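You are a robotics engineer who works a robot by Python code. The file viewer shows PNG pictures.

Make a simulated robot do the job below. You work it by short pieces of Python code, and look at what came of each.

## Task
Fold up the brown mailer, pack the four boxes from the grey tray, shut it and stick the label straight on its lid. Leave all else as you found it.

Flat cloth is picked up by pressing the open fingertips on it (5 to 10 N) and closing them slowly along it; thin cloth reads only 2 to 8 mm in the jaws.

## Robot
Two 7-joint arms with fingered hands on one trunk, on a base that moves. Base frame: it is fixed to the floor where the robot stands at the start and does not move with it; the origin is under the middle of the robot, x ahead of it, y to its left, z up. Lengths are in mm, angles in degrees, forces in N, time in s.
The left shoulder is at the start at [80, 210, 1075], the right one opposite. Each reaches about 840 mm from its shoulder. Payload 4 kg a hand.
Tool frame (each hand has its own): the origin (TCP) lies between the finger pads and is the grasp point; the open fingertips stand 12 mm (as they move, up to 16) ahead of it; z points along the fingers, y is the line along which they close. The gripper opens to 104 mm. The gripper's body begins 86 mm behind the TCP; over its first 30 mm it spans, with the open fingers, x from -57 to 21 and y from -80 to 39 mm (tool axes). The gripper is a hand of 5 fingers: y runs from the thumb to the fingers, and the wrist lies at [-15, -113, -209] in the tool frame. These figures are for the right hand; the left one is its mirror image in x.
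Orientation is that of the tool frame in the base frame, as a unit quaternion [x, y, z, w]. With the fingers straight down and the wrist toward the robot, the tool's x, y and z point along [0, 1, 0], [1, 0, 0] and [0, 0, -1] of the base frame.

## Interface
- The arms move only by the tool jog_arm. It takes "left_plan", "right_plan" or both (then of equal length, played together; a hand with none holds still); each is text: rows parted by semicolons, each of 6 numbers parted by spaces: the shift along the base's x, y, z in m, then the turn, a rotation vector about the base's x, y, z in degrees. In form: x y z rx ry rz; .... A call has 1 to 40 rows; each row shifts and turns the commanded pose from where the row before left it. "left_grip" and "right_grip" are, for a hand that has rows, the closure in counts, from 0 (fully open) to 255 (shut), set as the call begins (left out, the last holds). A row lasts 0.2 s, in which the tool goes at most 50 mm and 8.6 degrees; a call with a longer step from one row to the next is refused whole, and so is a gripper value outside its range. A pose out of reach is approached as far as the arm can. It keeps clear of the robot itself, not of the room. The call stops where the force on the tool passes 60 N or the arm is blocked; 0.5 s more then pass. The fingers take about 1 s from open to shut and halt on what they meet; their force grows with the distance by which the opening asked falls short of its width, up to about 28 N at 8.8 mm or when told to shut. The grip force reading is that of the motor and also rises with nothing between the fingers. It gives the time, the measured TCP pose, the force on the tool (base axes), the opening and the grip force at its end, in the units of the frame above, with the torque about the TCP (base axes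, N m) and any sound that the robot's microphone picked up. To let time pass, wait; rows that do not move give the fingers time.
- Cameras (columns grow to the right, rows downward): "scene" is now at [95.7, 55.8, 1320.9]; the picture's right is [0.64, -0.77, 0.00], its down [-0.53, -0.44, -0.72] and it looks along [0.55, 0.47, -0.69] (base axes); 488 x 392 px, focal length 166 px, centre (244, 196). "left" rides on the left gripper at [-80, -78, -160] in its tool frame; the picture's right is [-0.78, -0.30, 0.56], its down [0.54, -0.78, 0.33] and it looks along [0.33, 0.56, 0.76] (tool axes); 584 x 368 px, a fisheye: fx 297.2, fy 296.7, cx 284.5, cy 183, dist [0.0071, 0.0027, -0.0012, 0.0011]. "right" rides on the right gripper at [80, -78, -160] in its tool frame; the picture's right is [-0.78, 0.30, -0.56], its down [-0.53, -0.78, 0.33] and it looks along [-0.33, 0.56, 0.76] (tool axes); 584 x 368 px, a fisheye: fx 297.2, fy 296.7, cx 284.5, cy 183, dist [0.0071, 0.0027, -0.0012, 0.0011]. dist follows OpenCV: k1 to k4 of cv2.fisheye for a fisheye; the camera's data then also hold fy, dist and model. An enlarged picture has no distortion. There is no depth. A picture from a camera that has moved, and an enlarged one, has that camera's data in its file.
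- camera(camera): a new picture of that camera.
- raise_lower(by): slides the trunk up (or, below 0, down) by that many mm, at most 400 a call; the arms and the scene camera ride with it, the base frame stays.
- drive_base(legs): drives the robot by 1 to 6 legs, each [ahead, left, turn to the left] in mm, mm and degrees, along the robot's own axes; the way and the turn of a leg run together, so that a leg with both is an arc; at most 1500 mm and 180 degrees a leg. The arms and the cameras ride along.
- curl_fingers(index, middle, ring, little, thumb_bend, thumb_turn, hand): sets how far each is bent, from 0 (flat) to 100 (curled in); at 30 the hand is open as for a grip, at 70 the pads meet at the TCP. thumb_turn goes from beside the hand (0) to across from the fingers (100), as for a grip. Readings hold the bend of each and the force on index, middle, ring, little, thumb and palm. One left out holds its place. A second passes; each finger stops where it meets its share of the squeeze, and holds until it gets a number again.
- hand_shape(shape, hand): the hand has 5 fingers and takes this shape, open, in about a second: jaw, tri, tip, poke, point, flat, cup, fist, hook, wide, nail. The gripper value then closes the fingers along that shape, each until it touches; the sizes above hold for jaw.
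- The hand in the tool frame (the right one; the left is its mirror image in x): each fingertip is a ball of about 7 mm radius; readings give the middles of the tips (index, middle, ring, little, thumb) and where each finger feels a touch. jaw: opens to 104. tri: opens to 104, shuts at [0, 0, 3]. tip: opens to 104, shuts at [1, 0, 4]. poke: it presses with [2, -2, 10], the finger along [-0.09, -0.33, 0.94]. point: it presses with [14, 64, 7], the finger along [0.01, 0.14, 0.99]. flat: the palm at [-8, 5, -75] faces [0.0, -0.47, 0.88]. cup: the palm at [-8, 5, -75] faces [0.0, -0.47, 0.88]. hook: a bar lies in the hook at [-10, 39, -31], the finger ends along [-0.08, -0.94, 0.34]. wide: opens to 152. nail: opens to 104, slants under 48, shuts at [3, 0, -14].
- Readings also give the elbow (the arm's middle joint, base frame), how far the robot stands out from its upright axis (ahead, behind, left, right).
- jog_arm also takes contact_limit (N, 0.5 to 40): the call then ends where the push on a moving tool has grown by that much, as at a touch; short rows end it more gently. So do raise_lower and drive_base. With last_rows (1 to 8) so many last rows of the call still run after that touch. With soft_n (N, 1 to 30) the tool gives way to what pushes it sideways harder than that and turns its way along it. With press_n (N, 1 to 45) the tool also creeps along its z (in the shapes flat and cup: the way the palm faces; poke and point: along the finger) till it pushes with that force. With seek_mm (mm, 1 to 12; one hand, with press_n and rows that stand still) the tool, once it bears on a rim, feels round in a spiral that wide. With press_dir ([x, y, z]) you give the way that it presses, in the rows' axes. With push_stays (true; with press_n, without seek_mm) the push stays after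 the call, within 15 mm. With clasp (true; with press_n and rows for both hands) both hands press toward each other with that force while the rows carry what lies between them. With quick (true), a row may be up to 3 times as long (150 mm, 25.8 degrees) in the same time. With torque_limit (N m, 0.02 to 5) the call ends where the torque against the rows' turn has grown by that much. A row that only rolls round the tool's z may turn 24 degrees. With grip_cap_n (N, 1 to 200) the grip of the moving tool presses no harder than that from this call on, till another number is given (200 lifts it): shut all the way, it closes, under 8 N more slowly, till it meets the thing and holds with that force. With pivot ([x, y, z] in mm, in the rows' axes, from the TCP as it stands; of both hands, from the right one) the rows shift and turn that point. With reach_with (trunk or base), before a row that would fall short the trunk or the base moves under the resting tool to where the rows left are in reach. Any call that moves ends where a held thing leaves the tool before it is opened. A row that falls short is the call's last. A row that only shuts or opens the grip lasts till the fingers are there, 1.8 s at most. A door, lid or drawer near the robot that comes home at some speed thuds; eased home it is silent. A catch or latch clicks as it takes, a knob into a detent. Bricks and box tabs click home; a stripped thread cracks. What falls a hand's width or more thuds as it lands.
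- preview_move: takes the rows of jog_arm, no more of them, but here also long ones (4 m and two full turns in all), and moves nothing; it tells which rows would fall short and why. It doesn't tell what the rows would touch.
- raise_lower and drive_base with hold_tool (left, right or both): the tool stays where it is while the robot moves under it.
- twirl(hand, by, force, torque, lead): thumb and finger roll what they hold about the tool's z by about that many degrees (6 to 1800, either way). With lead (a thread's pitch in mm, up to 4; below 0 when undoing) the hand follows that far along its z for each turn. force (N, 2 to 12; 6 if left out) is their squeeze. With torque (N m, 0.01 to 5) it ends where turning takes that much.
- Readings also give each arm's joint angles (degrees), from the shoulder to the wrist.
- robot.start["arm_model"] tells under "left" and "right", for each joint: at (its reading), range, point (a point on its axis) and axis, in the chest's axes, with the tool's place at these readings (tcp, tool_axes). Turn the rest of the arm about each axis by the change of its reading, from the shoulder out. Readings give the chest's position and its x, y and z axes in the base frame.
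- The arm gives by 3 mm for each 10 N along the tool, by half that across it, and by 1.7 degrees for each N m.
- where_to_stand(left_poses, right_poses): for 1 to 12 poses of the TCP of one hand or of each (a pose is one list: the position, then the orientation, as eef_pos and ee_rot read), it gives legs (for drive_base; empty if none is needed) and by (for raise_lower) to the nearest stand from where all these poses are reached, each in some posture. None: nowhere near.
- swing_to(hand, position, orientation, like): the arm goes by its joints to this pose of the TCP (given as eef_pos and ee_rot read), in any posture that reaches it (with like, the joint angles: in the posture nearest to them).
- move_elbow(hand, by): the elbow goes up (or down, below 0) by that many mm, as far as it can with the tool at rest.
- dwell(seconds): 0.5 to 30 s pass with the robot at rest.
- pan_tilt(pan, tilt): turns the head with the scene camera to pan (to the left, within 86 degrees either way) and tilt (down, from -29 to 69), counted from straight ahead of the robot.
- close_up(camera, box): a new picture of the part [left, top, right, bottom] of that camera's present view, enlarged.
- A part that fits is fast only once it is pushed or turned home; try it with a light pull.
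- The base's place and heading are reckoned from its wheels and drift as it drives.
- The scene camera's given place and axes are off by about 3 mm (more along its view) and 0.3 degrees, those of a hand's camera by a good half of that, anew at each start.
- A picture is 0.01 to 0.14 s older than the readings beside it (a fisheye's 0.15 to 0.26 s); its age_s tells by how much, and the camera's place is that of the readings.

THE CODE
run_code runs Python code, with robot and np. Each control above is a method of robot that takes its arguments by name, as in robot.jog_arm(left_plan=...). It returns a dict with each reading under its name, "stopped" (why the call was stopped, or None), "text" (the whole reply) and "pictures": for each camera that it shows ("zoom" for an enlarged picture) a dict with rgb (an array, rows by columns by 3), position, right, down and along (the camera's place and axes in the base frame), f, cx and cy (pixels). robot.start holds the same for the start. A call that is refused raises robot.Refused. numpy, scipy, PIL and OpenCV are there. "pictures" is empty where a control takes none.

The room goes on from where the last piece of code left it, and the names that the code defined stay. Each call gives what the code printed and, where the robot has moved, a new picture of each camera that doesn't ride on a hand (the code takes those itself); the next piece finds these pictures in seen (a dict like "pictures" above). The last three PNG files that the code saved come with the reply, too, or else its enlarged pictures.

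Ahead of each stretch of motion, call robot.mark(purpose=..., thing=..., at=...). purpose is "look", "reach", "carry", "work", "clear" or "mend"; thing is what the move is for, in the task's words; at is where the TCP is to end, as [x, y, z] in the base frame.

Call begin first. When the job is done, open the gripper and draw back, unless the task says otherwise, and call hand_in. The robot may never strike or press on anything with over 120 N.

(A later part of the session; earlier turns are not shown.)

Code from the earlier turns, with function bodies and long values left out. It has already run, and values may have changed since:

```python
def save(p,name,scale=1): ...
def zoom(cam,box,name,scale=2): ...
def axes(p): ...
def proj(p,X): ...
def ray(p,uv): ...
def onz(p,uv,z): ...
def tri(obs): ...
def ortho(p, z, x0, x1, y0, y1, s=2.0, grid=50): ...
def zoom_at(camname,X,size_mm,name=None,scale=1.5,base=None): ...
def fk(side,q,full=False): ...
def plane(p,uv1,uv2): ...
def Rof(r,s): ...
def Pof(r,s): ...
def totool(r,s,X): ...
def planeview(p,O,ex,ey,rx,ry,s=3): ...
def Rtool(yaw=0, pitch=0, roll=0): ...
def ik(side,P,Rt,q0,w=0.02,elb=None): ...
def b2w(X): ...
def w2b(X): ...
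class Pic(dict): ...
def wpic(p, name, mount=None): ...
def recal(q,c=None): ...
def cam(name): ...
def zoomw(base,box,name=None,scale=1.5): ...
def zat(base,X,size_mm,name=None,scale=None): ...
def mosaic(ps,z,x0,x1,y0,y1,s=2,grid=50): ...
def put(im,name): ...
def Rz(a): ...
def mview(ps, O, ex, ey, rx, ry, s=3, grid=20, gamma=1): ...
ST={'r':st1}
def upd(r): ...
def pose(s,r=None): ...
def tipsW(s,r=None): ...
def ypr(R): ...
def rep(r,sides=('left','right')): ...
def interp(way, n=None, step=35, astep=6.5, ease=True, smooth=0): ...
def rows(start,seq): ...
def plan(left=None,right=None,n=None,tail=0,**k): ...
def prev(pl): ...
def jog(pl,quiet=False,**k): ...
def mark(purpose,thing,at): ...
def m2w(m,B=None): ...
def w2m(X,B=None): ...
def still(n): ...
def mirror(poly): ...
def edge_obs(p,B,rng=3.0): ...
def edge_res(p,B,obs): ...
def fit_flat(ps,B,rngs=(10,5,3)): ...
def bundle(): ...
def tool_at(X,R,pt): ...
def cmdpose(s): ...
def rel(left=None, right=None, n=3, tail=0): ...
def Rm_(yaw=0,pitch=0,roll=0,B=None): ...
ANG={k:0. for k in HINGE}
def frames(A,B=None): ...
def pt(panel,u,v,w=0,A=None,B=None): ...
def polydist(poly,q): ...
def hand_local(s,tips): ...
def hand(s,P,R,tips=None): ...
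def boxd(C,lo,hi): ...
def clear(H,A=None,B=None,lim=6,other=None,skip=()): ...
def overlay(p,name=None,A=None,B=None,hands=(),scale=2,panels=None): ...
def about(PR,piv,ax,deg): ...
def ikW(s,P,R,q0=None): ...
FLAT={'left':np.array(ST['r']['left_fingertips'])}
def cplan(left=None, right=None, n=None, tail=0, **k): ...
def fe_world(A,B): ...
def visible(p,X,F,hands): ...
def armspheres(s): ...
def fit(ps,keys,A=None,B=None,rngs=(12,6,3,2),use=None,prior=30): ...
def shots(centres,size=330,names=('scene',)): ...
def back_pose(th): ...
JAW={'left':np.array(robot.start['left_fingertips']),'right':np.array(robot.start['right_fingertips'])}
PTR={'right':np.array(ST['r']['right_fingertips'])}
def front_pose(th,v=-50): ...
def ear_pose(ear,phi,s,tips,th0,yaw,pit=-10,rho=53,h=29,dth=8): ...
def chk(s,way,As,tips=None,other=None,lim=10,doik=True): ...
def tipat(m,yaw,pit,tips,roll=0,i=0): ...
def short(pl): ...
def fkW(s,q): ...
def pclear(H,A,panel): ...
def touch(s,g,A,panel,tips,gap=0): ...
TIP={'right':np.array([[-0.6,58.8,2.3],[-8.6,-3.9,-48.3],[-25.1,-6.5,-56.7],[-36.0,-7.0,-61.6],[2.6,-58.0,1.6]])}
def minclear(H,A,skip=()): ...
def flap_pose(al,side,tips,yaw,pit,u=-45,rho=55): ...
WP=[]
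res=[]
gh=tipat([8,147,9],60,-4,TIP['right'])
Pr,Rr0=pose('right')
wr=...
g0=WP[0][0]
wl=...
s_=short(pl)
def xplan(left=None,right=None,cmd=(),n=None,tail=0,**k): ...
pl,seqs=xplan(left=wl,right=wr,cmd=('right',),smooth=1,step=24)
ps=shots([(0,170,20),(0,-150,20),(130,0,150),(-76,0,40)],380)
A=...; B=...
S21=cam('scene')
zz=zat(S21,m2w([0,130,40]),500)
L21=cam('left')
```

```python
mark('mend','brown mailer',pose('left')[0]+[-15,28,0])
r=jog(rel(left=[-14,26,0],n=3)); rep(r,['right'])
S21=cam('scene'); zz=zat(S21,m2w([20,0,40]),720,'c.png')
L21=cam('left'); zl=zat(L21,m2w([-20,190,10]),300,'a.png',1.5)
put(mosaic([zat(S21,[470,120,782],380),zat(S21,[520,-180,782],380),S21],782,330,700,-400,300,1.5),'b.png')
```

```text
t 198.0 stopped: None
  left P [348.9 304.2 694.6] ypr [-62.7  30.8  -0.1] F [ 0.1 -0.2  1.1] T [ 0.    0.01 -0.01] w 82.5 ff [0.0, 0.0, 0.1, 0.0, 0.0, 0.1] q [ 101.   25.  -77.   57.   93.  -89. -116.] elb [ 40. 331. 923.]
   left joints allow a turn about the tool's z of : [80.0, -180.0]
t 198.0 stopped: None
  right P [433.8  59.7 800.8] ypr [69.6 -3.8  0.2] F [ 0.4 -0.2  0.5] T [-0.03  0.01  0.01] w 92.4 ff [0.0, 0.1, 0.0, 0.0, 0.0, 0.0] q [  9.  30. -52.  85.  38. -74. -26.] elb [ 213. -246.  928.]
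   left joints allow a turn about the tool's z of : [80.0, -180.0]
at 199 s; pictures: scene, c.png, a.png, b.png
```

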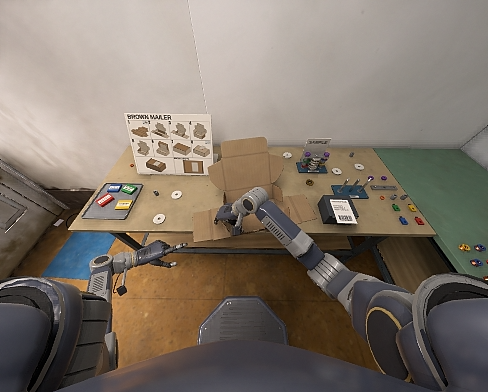

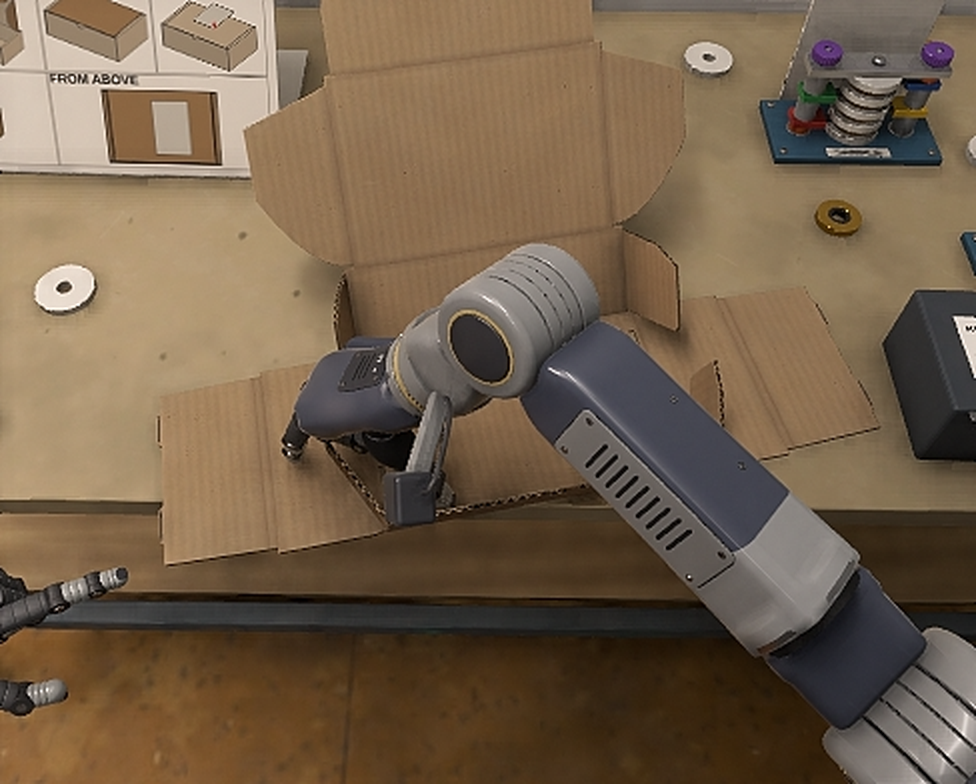

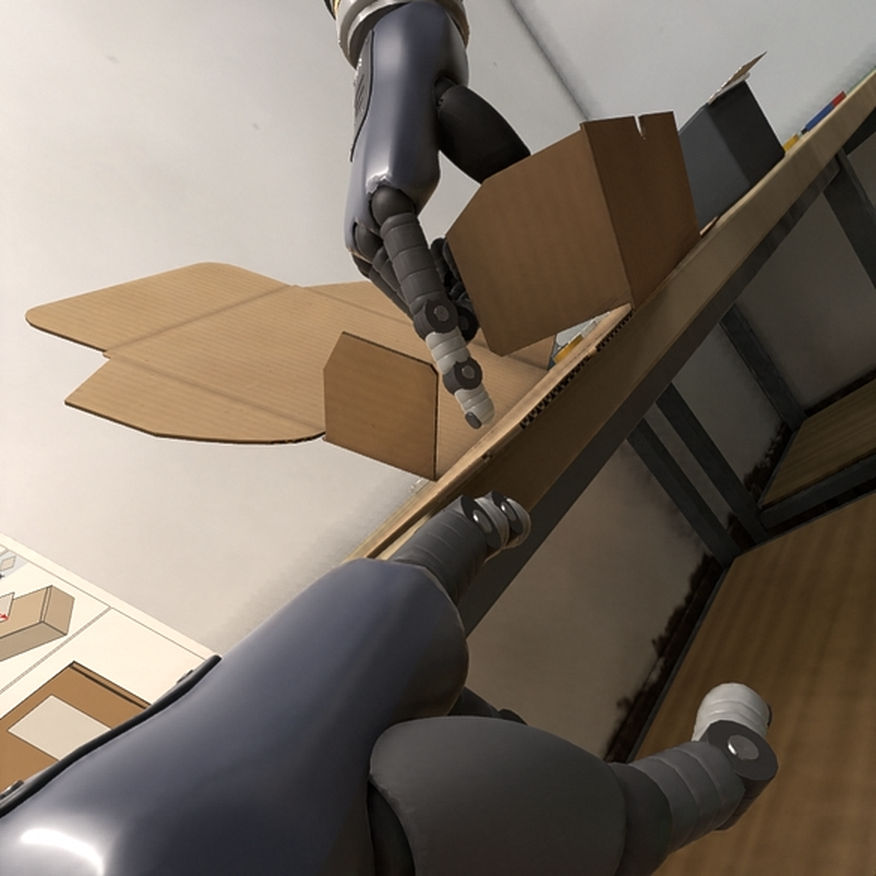

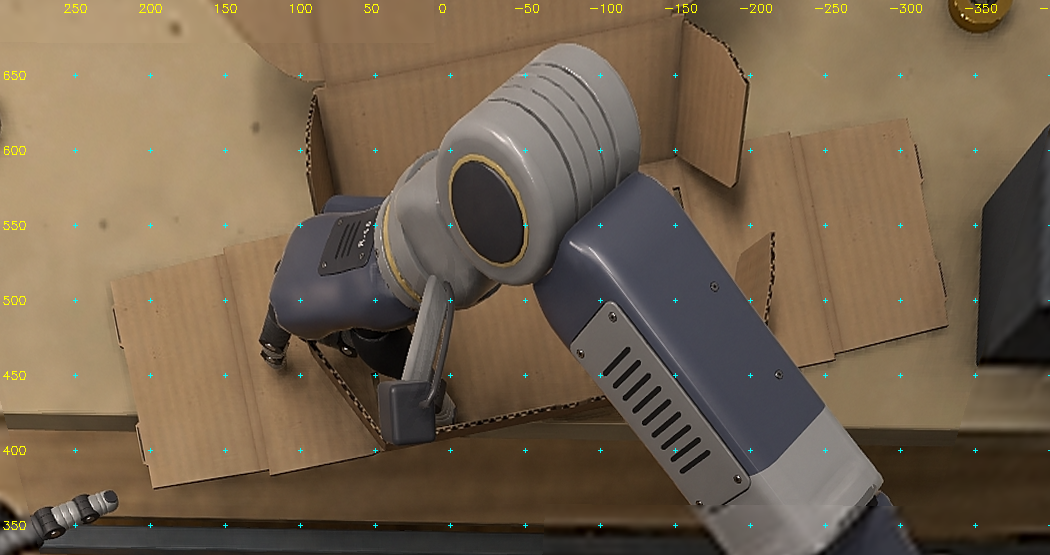

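```python
BOX={'c':np.array([497,-53,782.]),'yaw':11.5}
ps=shots([(0,190,20),(0,-190,20),(130,0,150),(-76,0,40),(60,100,60)],380)
A,B=fit(ps,['x','y','yaw'],use=['inL','inR','outL','outR','base'],rngs=(8,4,2))
A,B=fit(ps+shots([(-50,120,40),(60,130,40),(180,130,120)],300,['left']),['x','y','yaw','front','back','lid','earFL','earBL','earFR','earBR'],A={**ANG,'earFL':65,'earBL':85,'front':72},B=B,rngs=(10,6,3,2))
overlay(zz,'b.png',A=A,B=B); overlay(zl,'a.png',A=A,B=B,scale=1.5)
print(w2m(tipsW('right'),B)); print(w2m(tipsW('left')[0],B), ST['r']['left_fingertips'][0])
```

```text
fit: c [498.6 -53.9 782. ] yaw 11.58 {} med 0.22 {'outL': 29, 'inL': 43, 'outR': 12, 'inR': 42}
fit: c [498.3 -53.6 782. ] yaw 11.59 {'front': 69.3, 'back': 56.8, 'lid': -3.0, 'earFL': 61.0, 'earBL': 78.4, 'earFR': 74.6, 'earBR': 77.4} med 0.42 {'front': 35, 'tuck': 77, 'dustL': 74, 'earFL': 58, 'earBL': 100, 'outL': 56, 'inL': 81, 'base': 61, 'dustR': 48, 'earFR': 4, 'earBR': 43, 'outR': 30, 'inR': 55}
[[ -9.212 173.63   13.12 ]
 [-33.357 118.731  67.227]
 [-20.414 108.256  75.732]
 [-11.245 102.333  80.623]
 [-71.387  73.108  21.63 ]]
[-66.811 310.162 -16.478] [-11.8, 96.3, -25.2]
at 202 s; pictures: b.png, a.png
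```

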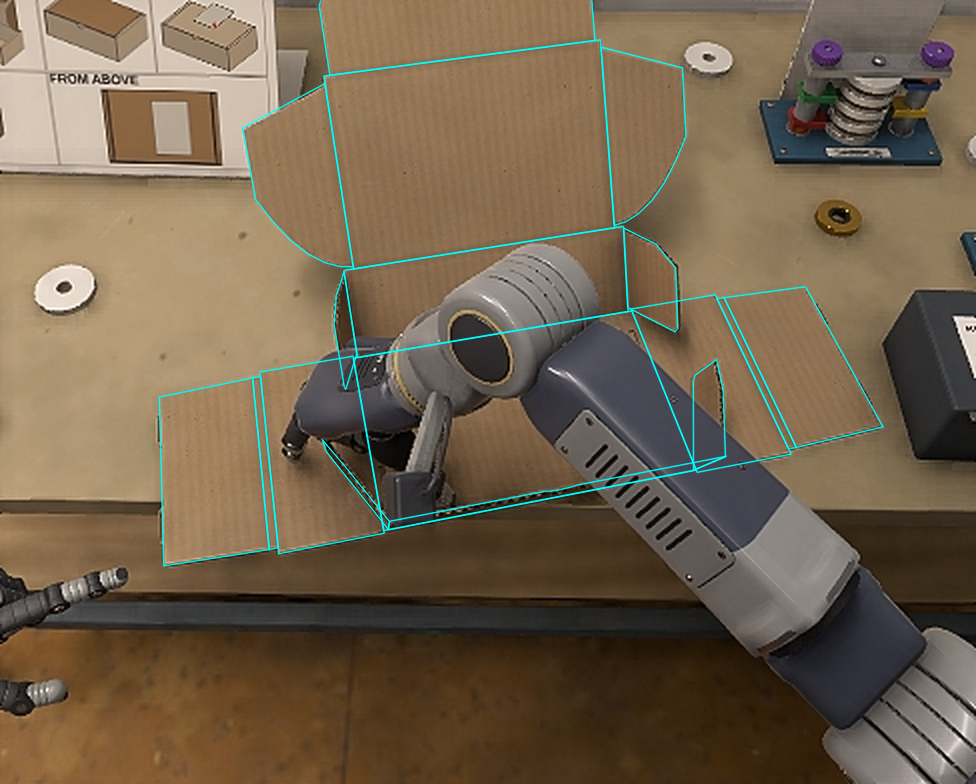

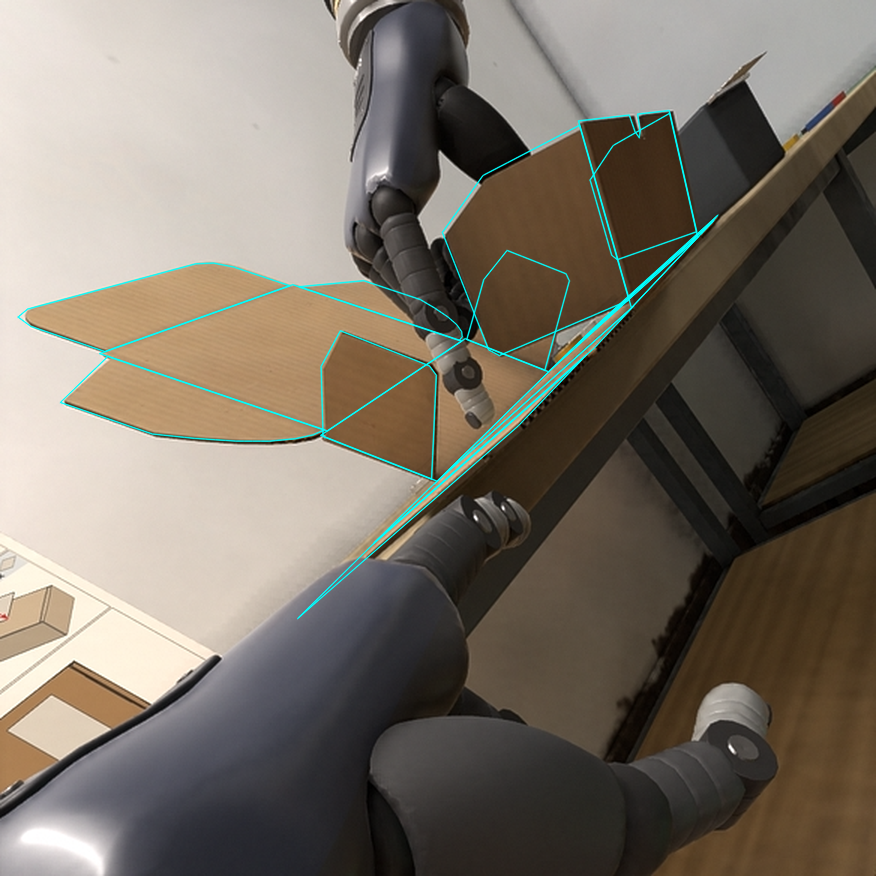

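```python
BOX=B; ANG.update({k:A[k] for k in ('front','back','lid','earFL','earBL','earFR','earBR')}); Rb=Rz(BOX['yaw'])
wr=[tipat([4,150,24],62,-4,TIP['right']),tipat([4,105,34],72,-3,TIP['right']),tipat([2,45,28],86,-1,TIP['right']),(m2w([0,-26,13]),Rm_(88,-0.7))]
pl,seqs=plan(right=wr,smooth=1,step=24); print(short(pl))
chk('right',seqs['right'],[ANG]*40,TIP['right'],None,lim=10,doik=False)
HR=hand('right',*wr[-1],TIP['right'])
def side_pose(ph,side,tips,yaw,pit,u=-45,rho=135):
    S='L' if side=='left' else 'R'; sv=1 if S=='L' else -1
    A={**ANG,'out'+S:ph}
    return tool_at(pt('out'+S,u,sv*(118+rho),-8.2,A),Rm_(yaw,pit),tips[0]),A
WS=[]
for ph in (0,12,25,40,55,70,85,100):
    g,A=side_pose(ph,'left',PTR['left'],np.interp(ph,[0,60],[-72,-86]),np.interp(ph,[0,30,100],[31,24,8]),u=np.interp(ph,[10,50],[-47,-15]))
    WS.append((touch('left',g,A,'inL',PTR['left']),A))
chk('left',[w[0] for w in WS],[w[1] for w in WS],PTR['left'],HR,lim=14)
```

```text
every row is in reach
[ -6 170  15]  front:thumb_tip 6; earFL:index 6; outL:index_tip 8; table:index_tip 9;
[  1 158  21]  
[  5 142  27]  
[  5 123  32]  
[  4 103  34]  
[ 4 82 34]  
[ 3 61 32]  
[ 2 44 28]  
[ 3 35 15]  base:index_tip 8; table:index_tip 10;
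[ 3 33 10]  base:index_tip 3; table:index_tip 4;
[-47 253 -10] [  66    8  -23   65   68  -96 -112] e0 inL:index 0; table:little 8;
[-45 252  19] [  64    8  -22   72   66 -100 -106] e0 inL:index_tip 0; table:little 6;
[-35 244  49] [  68   12  -33   77   68 -100  -98] e0 inL:index_tip 0;
[-23 227  80] [ 75  21 -53  82  76 -95 -87] e0 inL:index_tip 0;
[-15 202 105] [ 76  34 -69  85  86 -86 -78] e0 inL:index_tip 0;
[-15 172 123] [ 73  41 -75  90  88 -80 -69] e0 inL:index_tip 0;
[-15 138 133] [ 68  45 -78  94  86 -75 -60] e0 inL:index_tip 0;
[-15 103 134] [ 61  49 -79  95  83 -72 -51] e0 inL:index_tip 0;
at 204 s; pictures: scene
```

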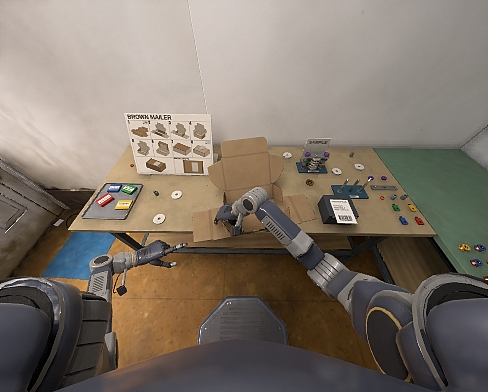

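```python
mark('reach','brown mailer',wr[-1][0])
r=jog(pl)
r=jog({'right_plan':still(4)},press_n=18,press_dir=[0,0,-1],push_stays=True); print(w2m(tipsW('right'))[[0,4]])
WS=[]
for ph in (0,12,25,40,55,70,85,101):
    g,A=side_pose(ph,'left',PTR['left'],np.interp(ph,[0,12,60],[-68,-68,-86]),np.interp(ph,[0,30,100],[31,24,8]),u=np.interp(ph,[12,50],[-50,-15]))
    WS.append((touch('left',g,A,'inL',PTR['left']),A))
g0=WS[0][0]
pl,seqs=plan(left=[tipat([-62,300,-21],-70,31,PTR['left']),(g0[0]+[0,0,-9],g0[1])],step=14,smooth=1)
mark('reach','brown mailer',g0[0])
r=jog(pl,contact_limit=3); print(w2m(tipsW('left'))[0])
ps=shots([(0,190,20),(0,-190,20),(130,0,150),(-76,0,40),(60,100,60)],380)
A,B=fit(ps,['x','y','yaw','front','back','earFL','earBL'],rngs=(8,4,2))
S22=cam('scene'); zz=zat(S22,m2w([0,130,40]),500); overlay(zz,'b.png',A=A,B=B)
L22=cam('left'); zl=zat(L22,m2w([-20,220,10]),220,'a.png',1.4)
```

```text
t 206.2 stopped: None
  right P [501.5 -80.2 792.9] ypr [99.5 -0.8 -0.2] F [-0.2 -0.1 -0.4] T [0.   0.   0.03] w 92.4 ff [0.0, 0.0, 0.0, 0.1, 0.0, 0.0] q [ 21.  42. -45.  62.  64. -88. -80.] elb [ 253. -287.  964.]
   right joints allow a turn about the tool's z of : [260.0, -100.0]
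t 207.5 stopped: None
  right P [502.6 -80.  789.3] ypr [99.4 -0.  -0.5] F [-2.1 -2.2 17.1] T [0.26 0.1  0.06] w 95.6 ff [11.0, 0.0, 0.0, 0.1, 6.7, 0.0] q [ 21.  42. -45.  61.  65. -87. -82.] elb [ 253. -287.  964.]
   left_mean force : [0.21, 0.11, 0.06]
   right_mean force : [0.06, -2.57, 12.88]
   right_still pressing with : 18
   right_touch : [[2.7, 64.5, 7.5], None, None, None, [0.4, -60.8, 6.5]]
   right joints allow a turn about the tool's z of : [250.0, -100.0]
[[  0.76   33.186   6.568]
 [ -4.137 -87.515   6.024]]
t 211.2 stopped: None
  left P [371.  248.5 692.4] ypr [-56.3  31.1   0.1] F [ 0.  -0.2 -0.4] T [-0.01 -0.    0.02] w 82.5 ff [0.1, 0.1, 0.0, 0.0, 0.1, 0.1] q [ 103.    7.  -63.   67.   73.  -91. -112.] elb [ 53. 232. 894.]
   right_still pressing with : 18
   right_touch : [[1.8, 62.2, 6.4], None, None, None, [2.5, -65.1, 7.3]]
   left joints allow a turn about the tool's z of : [110.0, -180.0]
[-48.884 252.722 -18.266]
fit: c [498.3 -53.5 782. ] yaw 11.55 {'front': 69.0, 'back': 56.5, 'earFL': 61.1, 'earBL': 78.3} med 0.25 {'front': 73, 'tuck': 27, 'dustL': 40, 'earFL': 50, 'earBL': 81, 'outL': 38, 'inL': 43, 'base': 96, 'dustR': 12, 'earFR': 28, 'earBR': 18, 'outR': 21, 'inR': 2}
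at 212 s; pictures: scene, b.png, a.png
```

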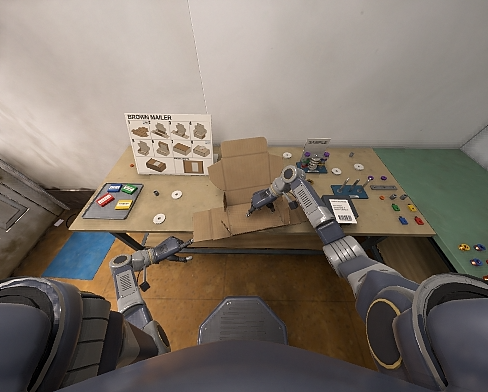

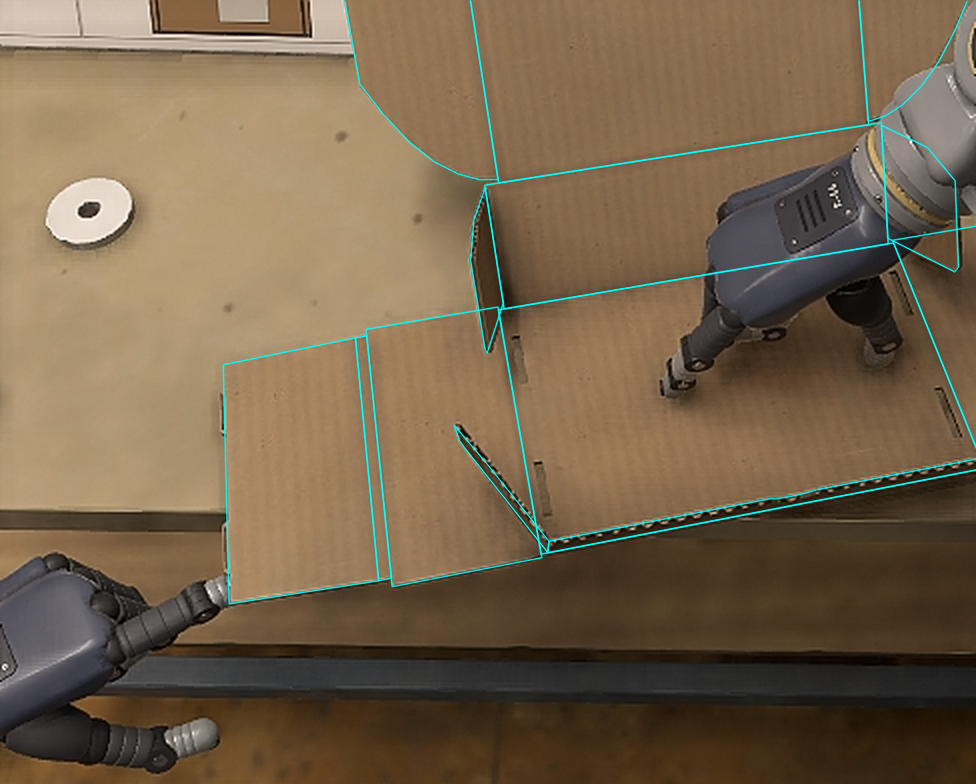

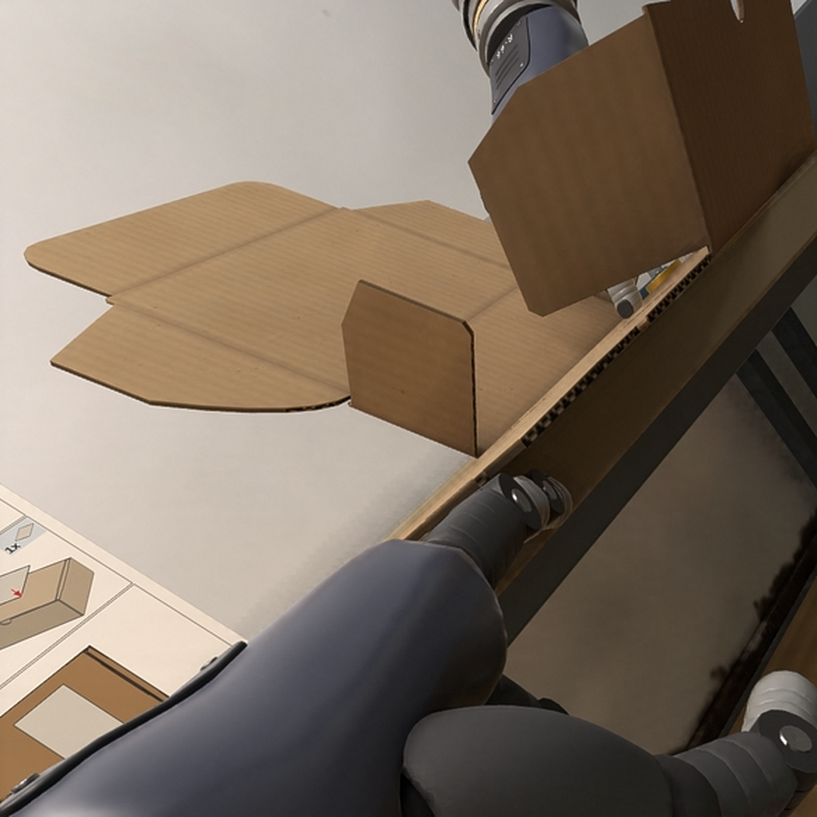

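```python
BOX=B
pl,seqs=plan(left=[w[0] for w in WS],step=18,smooth=1); s_=short(pl); print(s_); assert 'every row' in s_
mark('work','brown mailer',WS[-1][0][0])
r=jog(pl); print(w2m(tipsW('left'))[0])
ps=shots([(0,130,80),(0,-190,20),(130,0,150),(-76,0,40)],380)
A,B=fit(ps+shots([(-30,110,60),(50,110,60)],300,['left','right']),['x','y','yaw','front','back','outL','spL','earFL','earBL'],A={**ANG,'outL':97,'spL':3,'earFL':105,'earBL':105,'front':65},rngs=(12,6,3,2))
S23=cam('scene'); zz=zat(S23,m2w([0,60,40]),500); overlay(zz,'b.png',A=A,B=B)
R23=cam('right'); overlay(zat(R23,m2w([0,100,50]),300),'a.png',A=A,B=B,scale=1.5)
```

```text
every row is in reach
t 218.8 stopped: None
  left P [451.  134.7 878.6] ypr [-74.3   8.    0.1] F [ 0.2  1.4 -0.4] T [-0.07 -0.    0.  ] w 76.7 ff [1.4, 0.0, 0.1, 0.1, 0.0, 0.0] q [ 51.  34. -56.  95.  68. -88. -55.] elb [166. 345. 940.]
   left_touch : [[-16.1, 97.8, -16.9], None, None, None, None]
   right_still pressing with : 18
   right_touch : [[2.8, 60.7, 8.5], None, None, None, [2.9, -63.8, 7.4]]
   left joints allow a turn about the tool's z of : [150.0, -130.0]
[-12.976 106.073 128.12 ]
fit: c [497.6 -53.2 782. ] yaw 11.53 {'front': 68.9, 'back': 56.9, 'outL': 92.4, 'spL': 15.4, 'earFL': 102.6, 'earBL': 99.6} med 0.53 {'front': 95, 'tuck': 28, 'dustL': 58, 'earFL': 67, 'earBL': 52, 'outL': 42, 'inL': 126, 'base': 62, 'dustR': 19, 'earFR': 39, 'earBR': 24, 'outR': 21, 'inR': 4}
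at 221 s; pictures: scene, b.png, a.png
```

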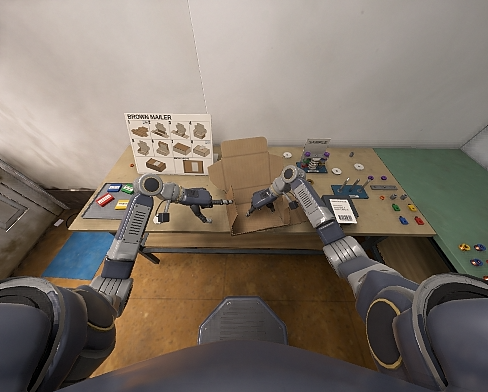

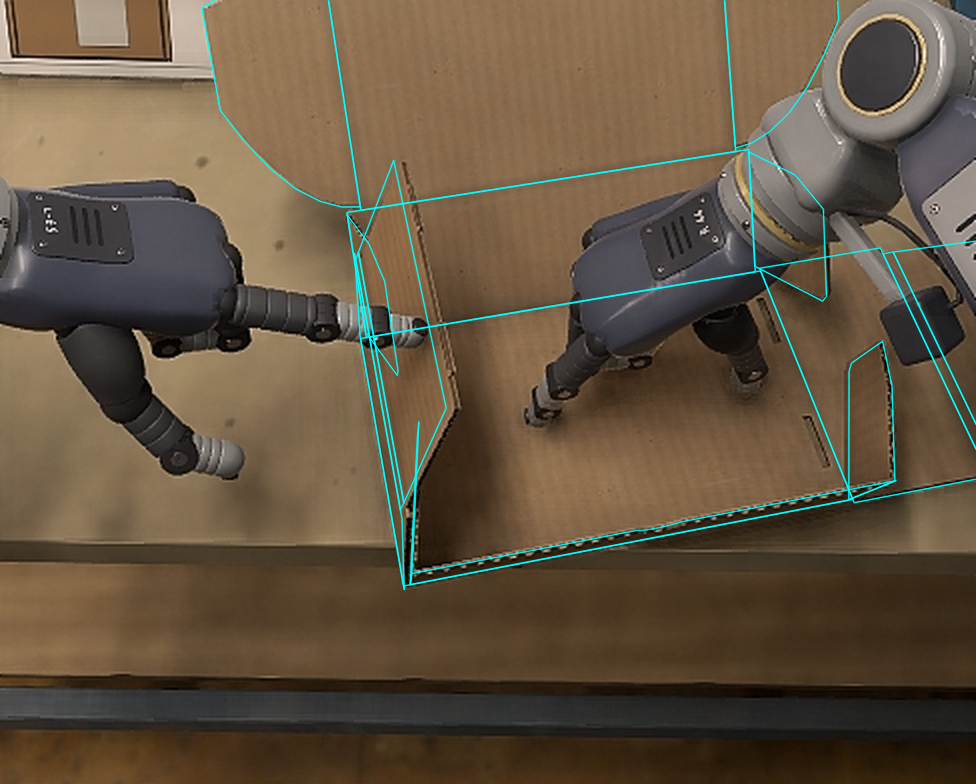

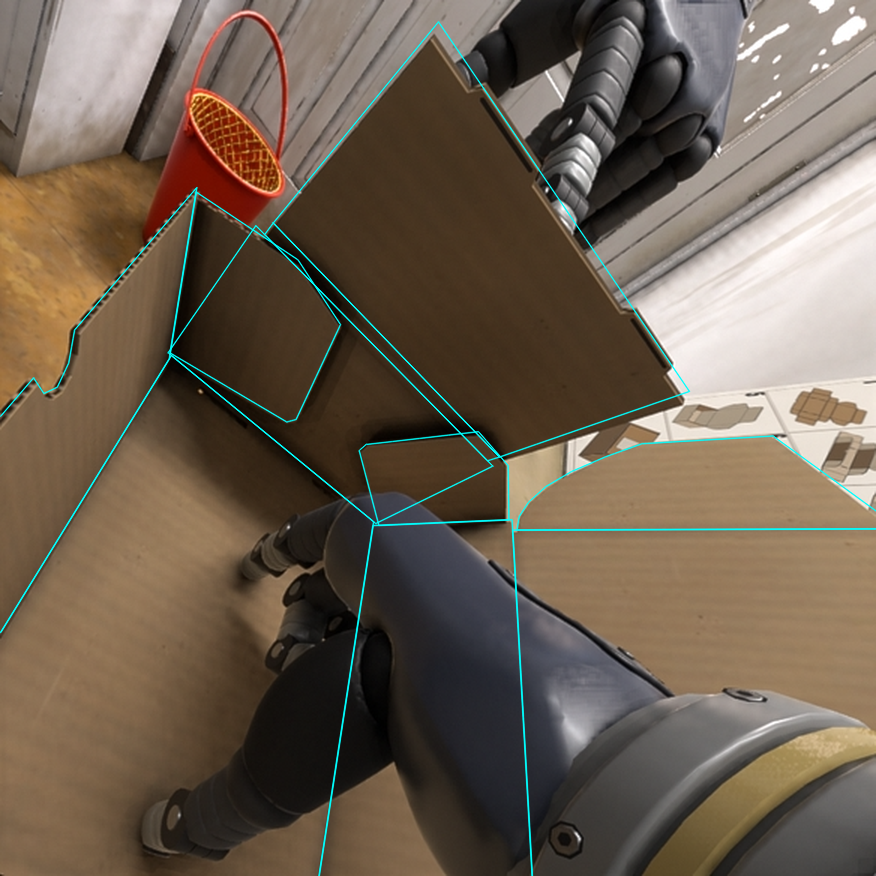

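```python
BOX=B
way=[side_pose(p,'left',PTR['left'],-86,10,u=-15)[0] for p in (88,72,56)]+[tipat([-45,245,100],-88,2,PTR['left'])]
pl,seqs=plan(left=way,step=24,smooth=1); s_=short(pl); print(s_)
mark('clear','brown mailer',way[-1][0])
r=jog(pl)
Pr,Rr0=pose('right')
wr=[(Pr+[0,0,70],Rr0),(m2w([0,-70,125]),Rm_(86,3)),(m2w([10,-165,125]),Rm_(84,8))]
pl,seqs=cplan(right=wr,step=32,smooth=1); print(short(pl))
chk('right',seqs['right'],[{**ANG,'outL':55}]*40,TIP['right'],None,lim=12,doik=False)
print(clear(hand('right',*wr[-1],FLAT['right']),lim=30), '|', clear(hand('left',*pose('left'),JAW['left']),{**ANG,'outL':55,'spL':8},lim=30))
mark('reach','brown mailer',wr[-1][0])
r=jog(pl)
r=upd(robot.hand_shape(shape='flat',hand='right'))
r=upd(robot.hand_shape(shape='jaw',hand='left')); rep(r); print(r['left_fingertips'],r['right_fingertips'])
ps=shots([(0,160,60),(0,-150,20),(130,0,150),(-76,0,40)],380)
A,B=fit(ps+shots([(-30,130,60),(50,130,60),(50,-120,60)],300,['left','right']),['x','y','yaw','front','back','outL','spL','earFL','earBL','earFR','earBR'],A={**ANG,'outL':55,'spL':8,'earFL':74,'earBL':78,'front':69},rngs=(12,6,3,2))
S24=cam('scene'); zz=zat(S24,m2w([0,30,40]),640); overlay(zz,'b.png',A=A,B=B)
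```

```text
every row is in reach
t 225.5 stopped: None
  left P [394.3 272.7 851.1] ypr [-76.6   1.8  -0. ] F [-0.4 -0.7 -0.8] T [-0.03  0.    0.03] w 82.4 ff [0.1, 0.1, 0.0, 0.1, 0.0, 0.0] q [  72.   32.  -56.   94.   68. -104.  -74.] elb [108. 357. 936.]
   right_still pressing with : 18
   right_touch : [[3.5, 61.2, 8.1], None, None, None, [2.7, -64.5, 8.4]]
   left joints allow a turn about the tool's z of : [140.0, -150.0]
every row is in reach
[ 2 32  3]  base:index_tip -4; table:index_tip -3;
[ 3 32 24]  
[ 3 33 51]  
[ 3 33 76]  
[  4  21 102]  
[  4  -2 123]  
[  6 -25 127]  
[  8 -51 128]  
[ 12 -79 130]  
[  16 -100  131]  
[  17 -107  131]  
 | 
t 228.3 stopped: None
  right P [ 541.9 -211.7  907.6] ypr [95.4  7.8  0.2] F [ 0.2 -0.3 -0.4] T [ 0.01 -0.02 -0.01] w 103.8 ff [0.1, 0.0, 0.0, 0.0, 0.1, 0.0] q [  31.   57.  -34.   54.   75. -106.  -87.] elb [ 277. -345. 1014.]
   right joints allow a turn about the tool's z of : [160.0, -80.0]
t 230.1 stopped: None
  left P [395.4 273.7 851.7] ypr [-76.6   1.8  -0. ] F [ 0.4 -0.1  0.2] T [-0.02  0.01  0.03] w 99.2 ff [0.0, 0.0, 0.0, 0.0, 0.0, 0.0] q [  72.   32.  -56.   95.   68. -104.  -74.] elb [108. 356. 933.]
  right P [ 541.7 -211.5  907.4] ypr [95.5  7.6  0.3] F [-0.1 -0.2 -0.1] T [0.   0.01 0.01] w 0.0 ff [0.0, 0.0, 0.1, 0.1, 0.1, 0.1] q [  31.   57.  -34.   54.   75. -106.  -87.] elb [ 277. -345. 1014.]
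[[-6.0, 58.5, 3.9], [11.8, 58.7, 4.9], [26.3, 58.1, 1.4], [42.9, 55.9, -17.9], [-1.9, -58.6, 1.9]] [[10.7, 92.5, -19.7], [-11.3, 106.1, -18.3], [-31.9, 98.0, -24.2], [-55.3, 75.7, -35.6], [41.0, 56.8, -47.6]]
fit: c [497.8 -53.2 782. ] yaw 11.54 {'front': 68.9, 'back': 57.2, 'outL': 50.4, 'spL': 0.8, 'earFL': 73.6, 'earBL': 80.6, 'earFR': 76.3, 'earBR': 76.5} med 0.43 {'front': 95, 'tuck': 27, 'dustL': 49, 'earFL': 89, 'earBL': 109, 'outL': 53, 'inL': 113, 'base': 210, 'dustR': 50, 'earFR': 96, 'earBR': 135, 'outR': 41, 'inR': 48}
at 230 s; pictures: scene, b.png
```

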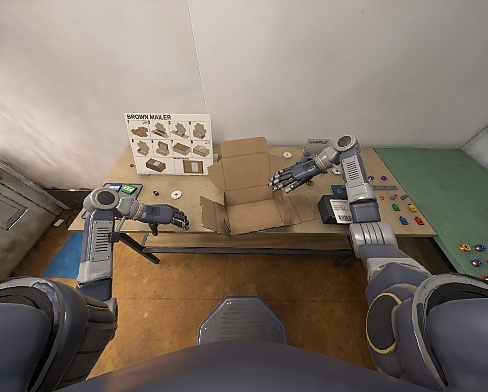

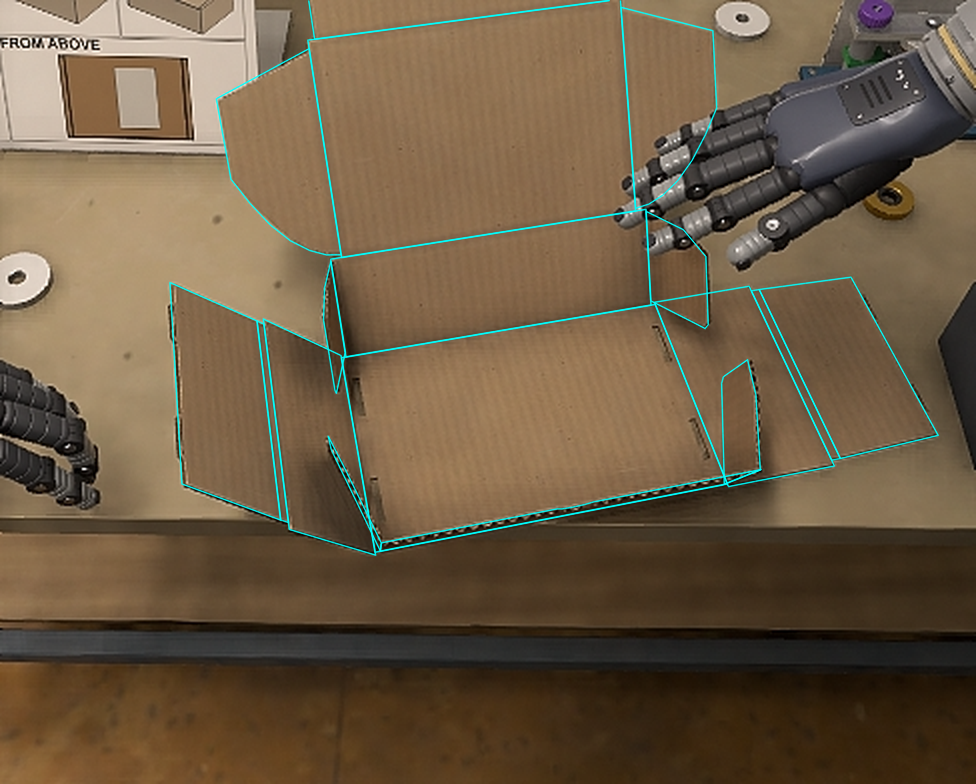

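```python
BOX=B; ANG.update(A)
print(BOX); print(ANG)
import inspect
print(pose('left'),pose('right'))
```

```text
{'c': array([497.846, -53.214, 782.   ]), 'yaw': np.float64(11.541818642686792)}
{'front': np.float64(68.94128598426205), 'back': np.float64(57.22781703505233), 'lid': np.float64(-3.017562109747832), 'tuck': 0, 'dustL': 0.0, 'dustR': 0.0, 'earFL': np.float64(73.58551572153979), 'earFR': np.float64(76.27087321769238), 'earBL': np.float64(80.55521128275753), 'earBR': np.float64(76.49637966373085), 'outL': np.float64(50.403364152069166), 'spL': np.float64(0.7966750805517413), 'inL': 0.0, 'outR': 0.0, 'spR': 0.0, 'inR': 0.0}
(array([395.443, 273.742, 851.7  ]), array([[ 0.973,  0.231,  0.007],
       [ 0.232, -0.972, -0.031],
       [-0.001,  0.032, -0.999]])) (array([ 541.74 , -211.518,  907.4  ]), array([[-0.995, -0.095, -0.018],
       [-0.096,  0.987,  0.131],
       [ 0.005,  0.132, -0.991]]))
at 230 s; pictures: none, as the robot has not moved
```

```python
ps=[cam(n) for n in ('scene','left','right')]
save(ps[0],'a.png',2); save(ps[1],'b.png',2); save(ps[2],'c.png',2)
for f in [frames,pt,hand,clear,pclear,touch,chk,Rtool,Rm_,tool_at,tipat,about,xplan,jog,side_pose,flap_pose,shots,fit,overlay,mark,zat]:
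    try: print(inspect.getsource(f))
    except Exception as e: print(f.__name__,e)
print(JAW,FLAT,TIP,PTR)
```

```text
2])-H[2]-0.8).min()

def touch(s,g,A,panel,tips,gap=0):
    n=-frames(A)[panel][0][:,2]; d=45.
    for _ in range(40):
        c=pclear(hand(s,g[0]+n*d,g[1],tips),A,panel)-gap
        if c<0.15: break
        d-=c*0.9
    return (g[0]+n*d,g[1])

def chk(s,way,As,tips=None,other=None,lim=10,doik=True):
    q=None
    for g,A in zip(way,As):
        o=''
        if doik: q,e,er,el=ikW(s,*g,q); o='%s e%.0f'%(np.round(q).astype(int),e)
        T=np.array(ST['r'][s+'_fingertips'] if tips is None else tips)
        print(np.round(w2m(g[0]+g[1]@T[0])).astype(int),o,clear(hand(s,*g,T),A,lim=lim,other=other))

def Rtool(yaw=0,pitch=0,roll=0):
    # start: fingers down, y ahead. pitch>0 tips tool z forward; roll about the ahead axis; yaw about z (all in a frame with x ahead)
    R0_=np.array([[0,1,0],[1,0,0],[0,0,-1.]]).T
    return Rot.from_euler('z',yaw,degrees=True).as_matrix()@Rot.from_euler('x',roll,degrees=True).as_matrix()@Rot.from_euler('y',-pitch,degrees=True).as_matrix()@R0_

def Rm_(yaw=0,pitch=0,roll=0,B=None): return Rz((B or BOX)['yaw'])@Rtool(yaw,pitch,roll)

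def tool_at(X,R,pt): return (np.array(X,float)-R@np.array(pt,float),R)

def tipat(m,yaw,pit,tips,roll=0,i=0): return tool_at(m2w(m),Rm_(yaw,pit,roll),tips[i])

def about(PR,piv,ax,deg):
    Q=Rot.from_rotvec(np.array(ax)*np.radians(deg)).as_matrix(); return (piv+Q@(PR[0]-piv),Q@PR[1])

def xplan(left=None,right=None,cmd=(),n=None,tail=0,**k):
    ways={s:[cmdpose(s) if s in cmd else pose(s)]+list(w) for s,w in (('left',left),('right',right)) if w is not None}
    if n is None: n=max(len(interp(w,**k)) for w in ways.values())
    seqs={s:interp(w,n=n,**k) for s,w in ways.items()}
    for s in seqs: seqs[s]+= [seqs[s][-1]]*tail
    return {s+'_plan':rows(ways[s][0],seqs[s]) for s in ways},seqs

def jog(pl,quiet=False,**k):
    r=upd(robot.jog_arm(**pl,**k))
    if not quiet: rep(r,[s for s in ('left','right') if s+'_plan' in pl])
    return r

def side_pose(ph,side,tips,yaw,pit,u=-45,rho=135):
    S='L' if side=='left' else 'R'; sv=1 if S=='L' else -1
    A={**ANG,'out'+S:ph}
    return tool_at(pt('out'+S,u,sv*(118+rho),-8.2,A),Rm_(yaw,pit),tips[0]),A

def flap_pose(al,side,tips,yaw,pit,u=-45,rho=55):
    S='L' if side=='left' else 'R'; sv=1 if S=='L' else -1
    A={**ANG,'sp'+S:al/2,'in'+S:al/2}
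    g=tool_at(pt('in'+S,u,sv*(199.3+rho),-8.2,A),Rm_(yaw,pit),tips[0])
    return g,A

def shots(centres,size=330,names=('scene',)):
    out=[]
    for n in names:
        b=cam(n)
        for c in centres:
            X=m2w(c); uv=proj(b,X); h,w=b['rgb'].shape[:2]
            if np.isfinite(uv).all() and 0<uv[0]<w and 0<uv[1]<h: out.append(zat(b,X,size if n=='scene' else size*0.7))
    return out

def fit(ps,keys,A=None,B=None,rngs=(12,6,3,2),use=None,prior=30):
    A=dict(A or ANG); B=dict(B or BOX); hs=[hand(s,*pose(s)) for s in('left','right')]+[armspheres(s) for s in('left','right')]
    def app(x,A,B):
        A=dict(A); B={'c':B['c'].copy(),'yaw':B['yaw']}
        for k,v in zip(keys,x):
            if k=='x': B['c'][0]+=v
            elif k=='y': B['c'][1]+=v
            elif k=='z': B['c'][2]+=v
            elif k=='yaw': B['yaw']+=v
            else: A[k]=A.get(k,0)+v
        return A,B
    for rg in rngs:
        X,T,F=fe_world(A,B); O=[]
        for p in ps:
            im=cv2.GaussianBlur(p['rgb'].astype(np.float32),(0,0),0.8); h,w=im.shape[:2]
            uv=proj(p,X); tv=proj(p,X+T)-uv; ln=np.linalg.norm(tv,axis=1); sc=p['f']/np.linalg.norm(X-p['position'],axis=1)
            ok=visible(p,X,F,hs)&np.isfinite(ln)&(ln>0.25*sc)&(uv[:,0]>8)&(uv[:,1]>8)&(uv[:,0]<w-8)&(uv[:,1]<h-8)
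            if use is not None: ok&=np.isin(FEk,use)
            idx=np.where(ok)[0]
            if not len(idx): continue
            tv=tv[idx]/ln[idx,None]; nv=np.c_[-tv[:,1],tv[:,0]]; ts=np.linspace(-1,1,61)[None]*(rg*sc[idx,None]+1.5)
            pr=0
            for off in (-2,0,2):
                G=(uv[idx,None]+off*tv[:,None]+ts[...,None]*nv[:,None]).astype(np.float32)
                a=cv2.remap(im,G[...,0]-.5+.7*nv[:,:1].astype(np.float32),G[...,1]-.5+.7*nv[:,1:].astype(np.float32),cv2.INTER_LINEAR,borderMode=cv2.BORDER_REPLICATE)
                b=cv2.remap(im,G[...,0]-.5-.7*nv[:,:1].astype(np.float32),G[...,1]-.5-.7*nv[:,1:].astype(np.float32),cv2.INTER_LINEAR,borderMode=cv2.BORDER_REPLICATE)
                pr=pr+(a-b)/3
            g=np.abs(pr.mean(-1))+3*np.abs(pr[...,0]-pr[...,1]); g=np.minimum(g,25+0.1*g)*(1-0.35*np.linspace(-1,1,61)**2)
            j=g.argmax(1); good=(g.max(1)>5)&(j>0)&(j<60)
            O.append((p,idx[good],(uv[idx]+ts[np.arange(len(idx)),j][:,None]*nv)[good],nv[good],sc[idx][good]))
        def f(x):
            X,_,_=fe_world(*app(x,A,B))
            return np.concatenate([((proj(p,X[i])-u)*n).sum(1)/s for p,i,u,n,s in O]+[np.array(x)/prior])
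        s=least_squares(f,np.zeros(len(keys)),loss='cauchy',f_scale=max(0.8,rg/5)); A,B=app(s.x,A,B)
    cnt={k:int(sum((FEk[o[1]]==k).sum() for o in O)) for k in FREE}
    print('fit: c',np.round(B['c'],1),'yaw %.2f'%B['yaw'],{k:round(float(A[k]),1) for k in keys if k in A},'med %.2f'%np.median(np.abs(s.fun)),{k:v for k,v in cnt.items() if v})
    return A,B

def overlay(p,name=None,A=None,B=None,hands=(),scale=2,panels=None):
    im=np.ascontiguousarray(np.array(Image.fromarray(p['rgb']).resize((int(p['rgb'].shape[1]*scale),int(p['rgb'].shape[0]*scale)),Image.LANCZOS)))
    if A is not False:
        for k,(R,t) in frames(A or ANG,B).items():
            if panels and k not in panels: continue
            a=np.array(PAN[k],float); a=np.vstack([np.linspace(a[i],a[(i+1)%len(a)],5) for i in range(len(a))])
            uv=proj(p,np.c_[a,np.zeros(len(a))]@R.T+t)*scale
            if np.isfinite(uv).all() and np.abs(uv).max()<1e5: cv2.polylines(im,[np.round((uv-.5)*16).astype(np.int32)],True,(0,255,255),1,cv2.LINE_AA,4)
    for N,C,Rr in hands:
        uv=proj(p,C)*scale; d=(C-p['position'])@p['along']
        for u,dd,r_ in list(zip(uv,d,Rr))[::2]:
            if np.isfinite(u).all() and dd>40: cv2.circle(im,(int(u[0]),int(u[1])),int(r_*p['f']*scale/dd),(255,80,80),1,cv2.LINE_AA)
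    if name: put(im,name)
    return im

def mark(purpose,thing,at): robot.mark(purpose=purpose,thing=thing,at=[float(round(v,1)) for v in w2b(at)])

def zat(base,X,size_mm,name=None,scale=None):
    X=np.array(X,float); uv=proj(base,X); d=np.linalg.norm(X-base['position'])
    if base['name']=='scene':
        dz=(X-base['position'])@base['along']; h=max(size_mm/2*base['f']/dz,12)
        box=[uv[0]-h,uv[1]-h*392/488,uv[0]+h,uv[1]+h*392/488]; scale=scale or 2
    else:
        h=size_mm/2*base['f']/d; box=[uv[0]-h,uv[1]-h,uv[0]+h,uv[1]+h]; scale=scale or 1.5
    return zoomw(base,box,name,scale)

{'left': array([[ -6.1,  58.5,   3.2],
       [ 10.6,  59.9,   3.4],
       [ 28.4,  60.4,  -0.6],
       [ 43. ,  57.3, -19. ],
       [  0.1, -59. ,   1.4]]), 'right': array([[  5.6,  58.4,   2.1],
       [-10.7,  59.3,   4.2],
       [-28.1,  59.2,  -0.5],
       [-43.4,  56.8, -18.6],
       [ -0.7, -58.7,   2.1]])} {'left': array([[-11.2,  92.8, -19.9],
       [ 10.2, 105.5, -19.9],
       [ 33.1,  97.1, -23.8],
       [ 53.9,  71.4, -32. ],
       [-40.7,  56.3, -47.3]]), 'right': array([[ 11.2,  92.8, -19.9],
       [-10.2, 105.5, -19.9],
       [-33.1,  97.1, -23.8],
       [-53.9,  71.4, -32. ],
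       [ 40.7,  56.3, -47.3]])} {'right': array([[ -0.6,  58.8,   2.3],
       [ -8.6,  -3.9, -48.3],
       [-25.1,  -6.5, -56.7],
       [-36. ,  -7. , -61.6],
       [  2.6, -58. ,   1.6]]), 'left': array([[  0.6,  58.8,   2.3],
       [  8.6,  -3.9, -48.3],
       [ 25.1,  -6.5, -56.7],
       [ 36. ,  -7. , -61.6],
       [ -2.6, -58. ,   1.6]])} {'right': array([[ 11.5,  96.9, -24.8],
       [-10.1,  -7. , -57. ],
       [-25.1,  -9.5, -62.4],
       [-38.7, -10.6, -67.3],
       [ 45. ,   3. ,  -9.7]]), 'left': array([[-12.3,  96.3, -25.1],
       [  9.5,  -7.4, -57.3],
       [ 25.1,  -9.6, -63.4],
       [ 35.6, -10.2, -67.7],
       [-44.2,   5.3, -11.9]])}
at 230 s; pictures: a.png, b.png, c.png
```

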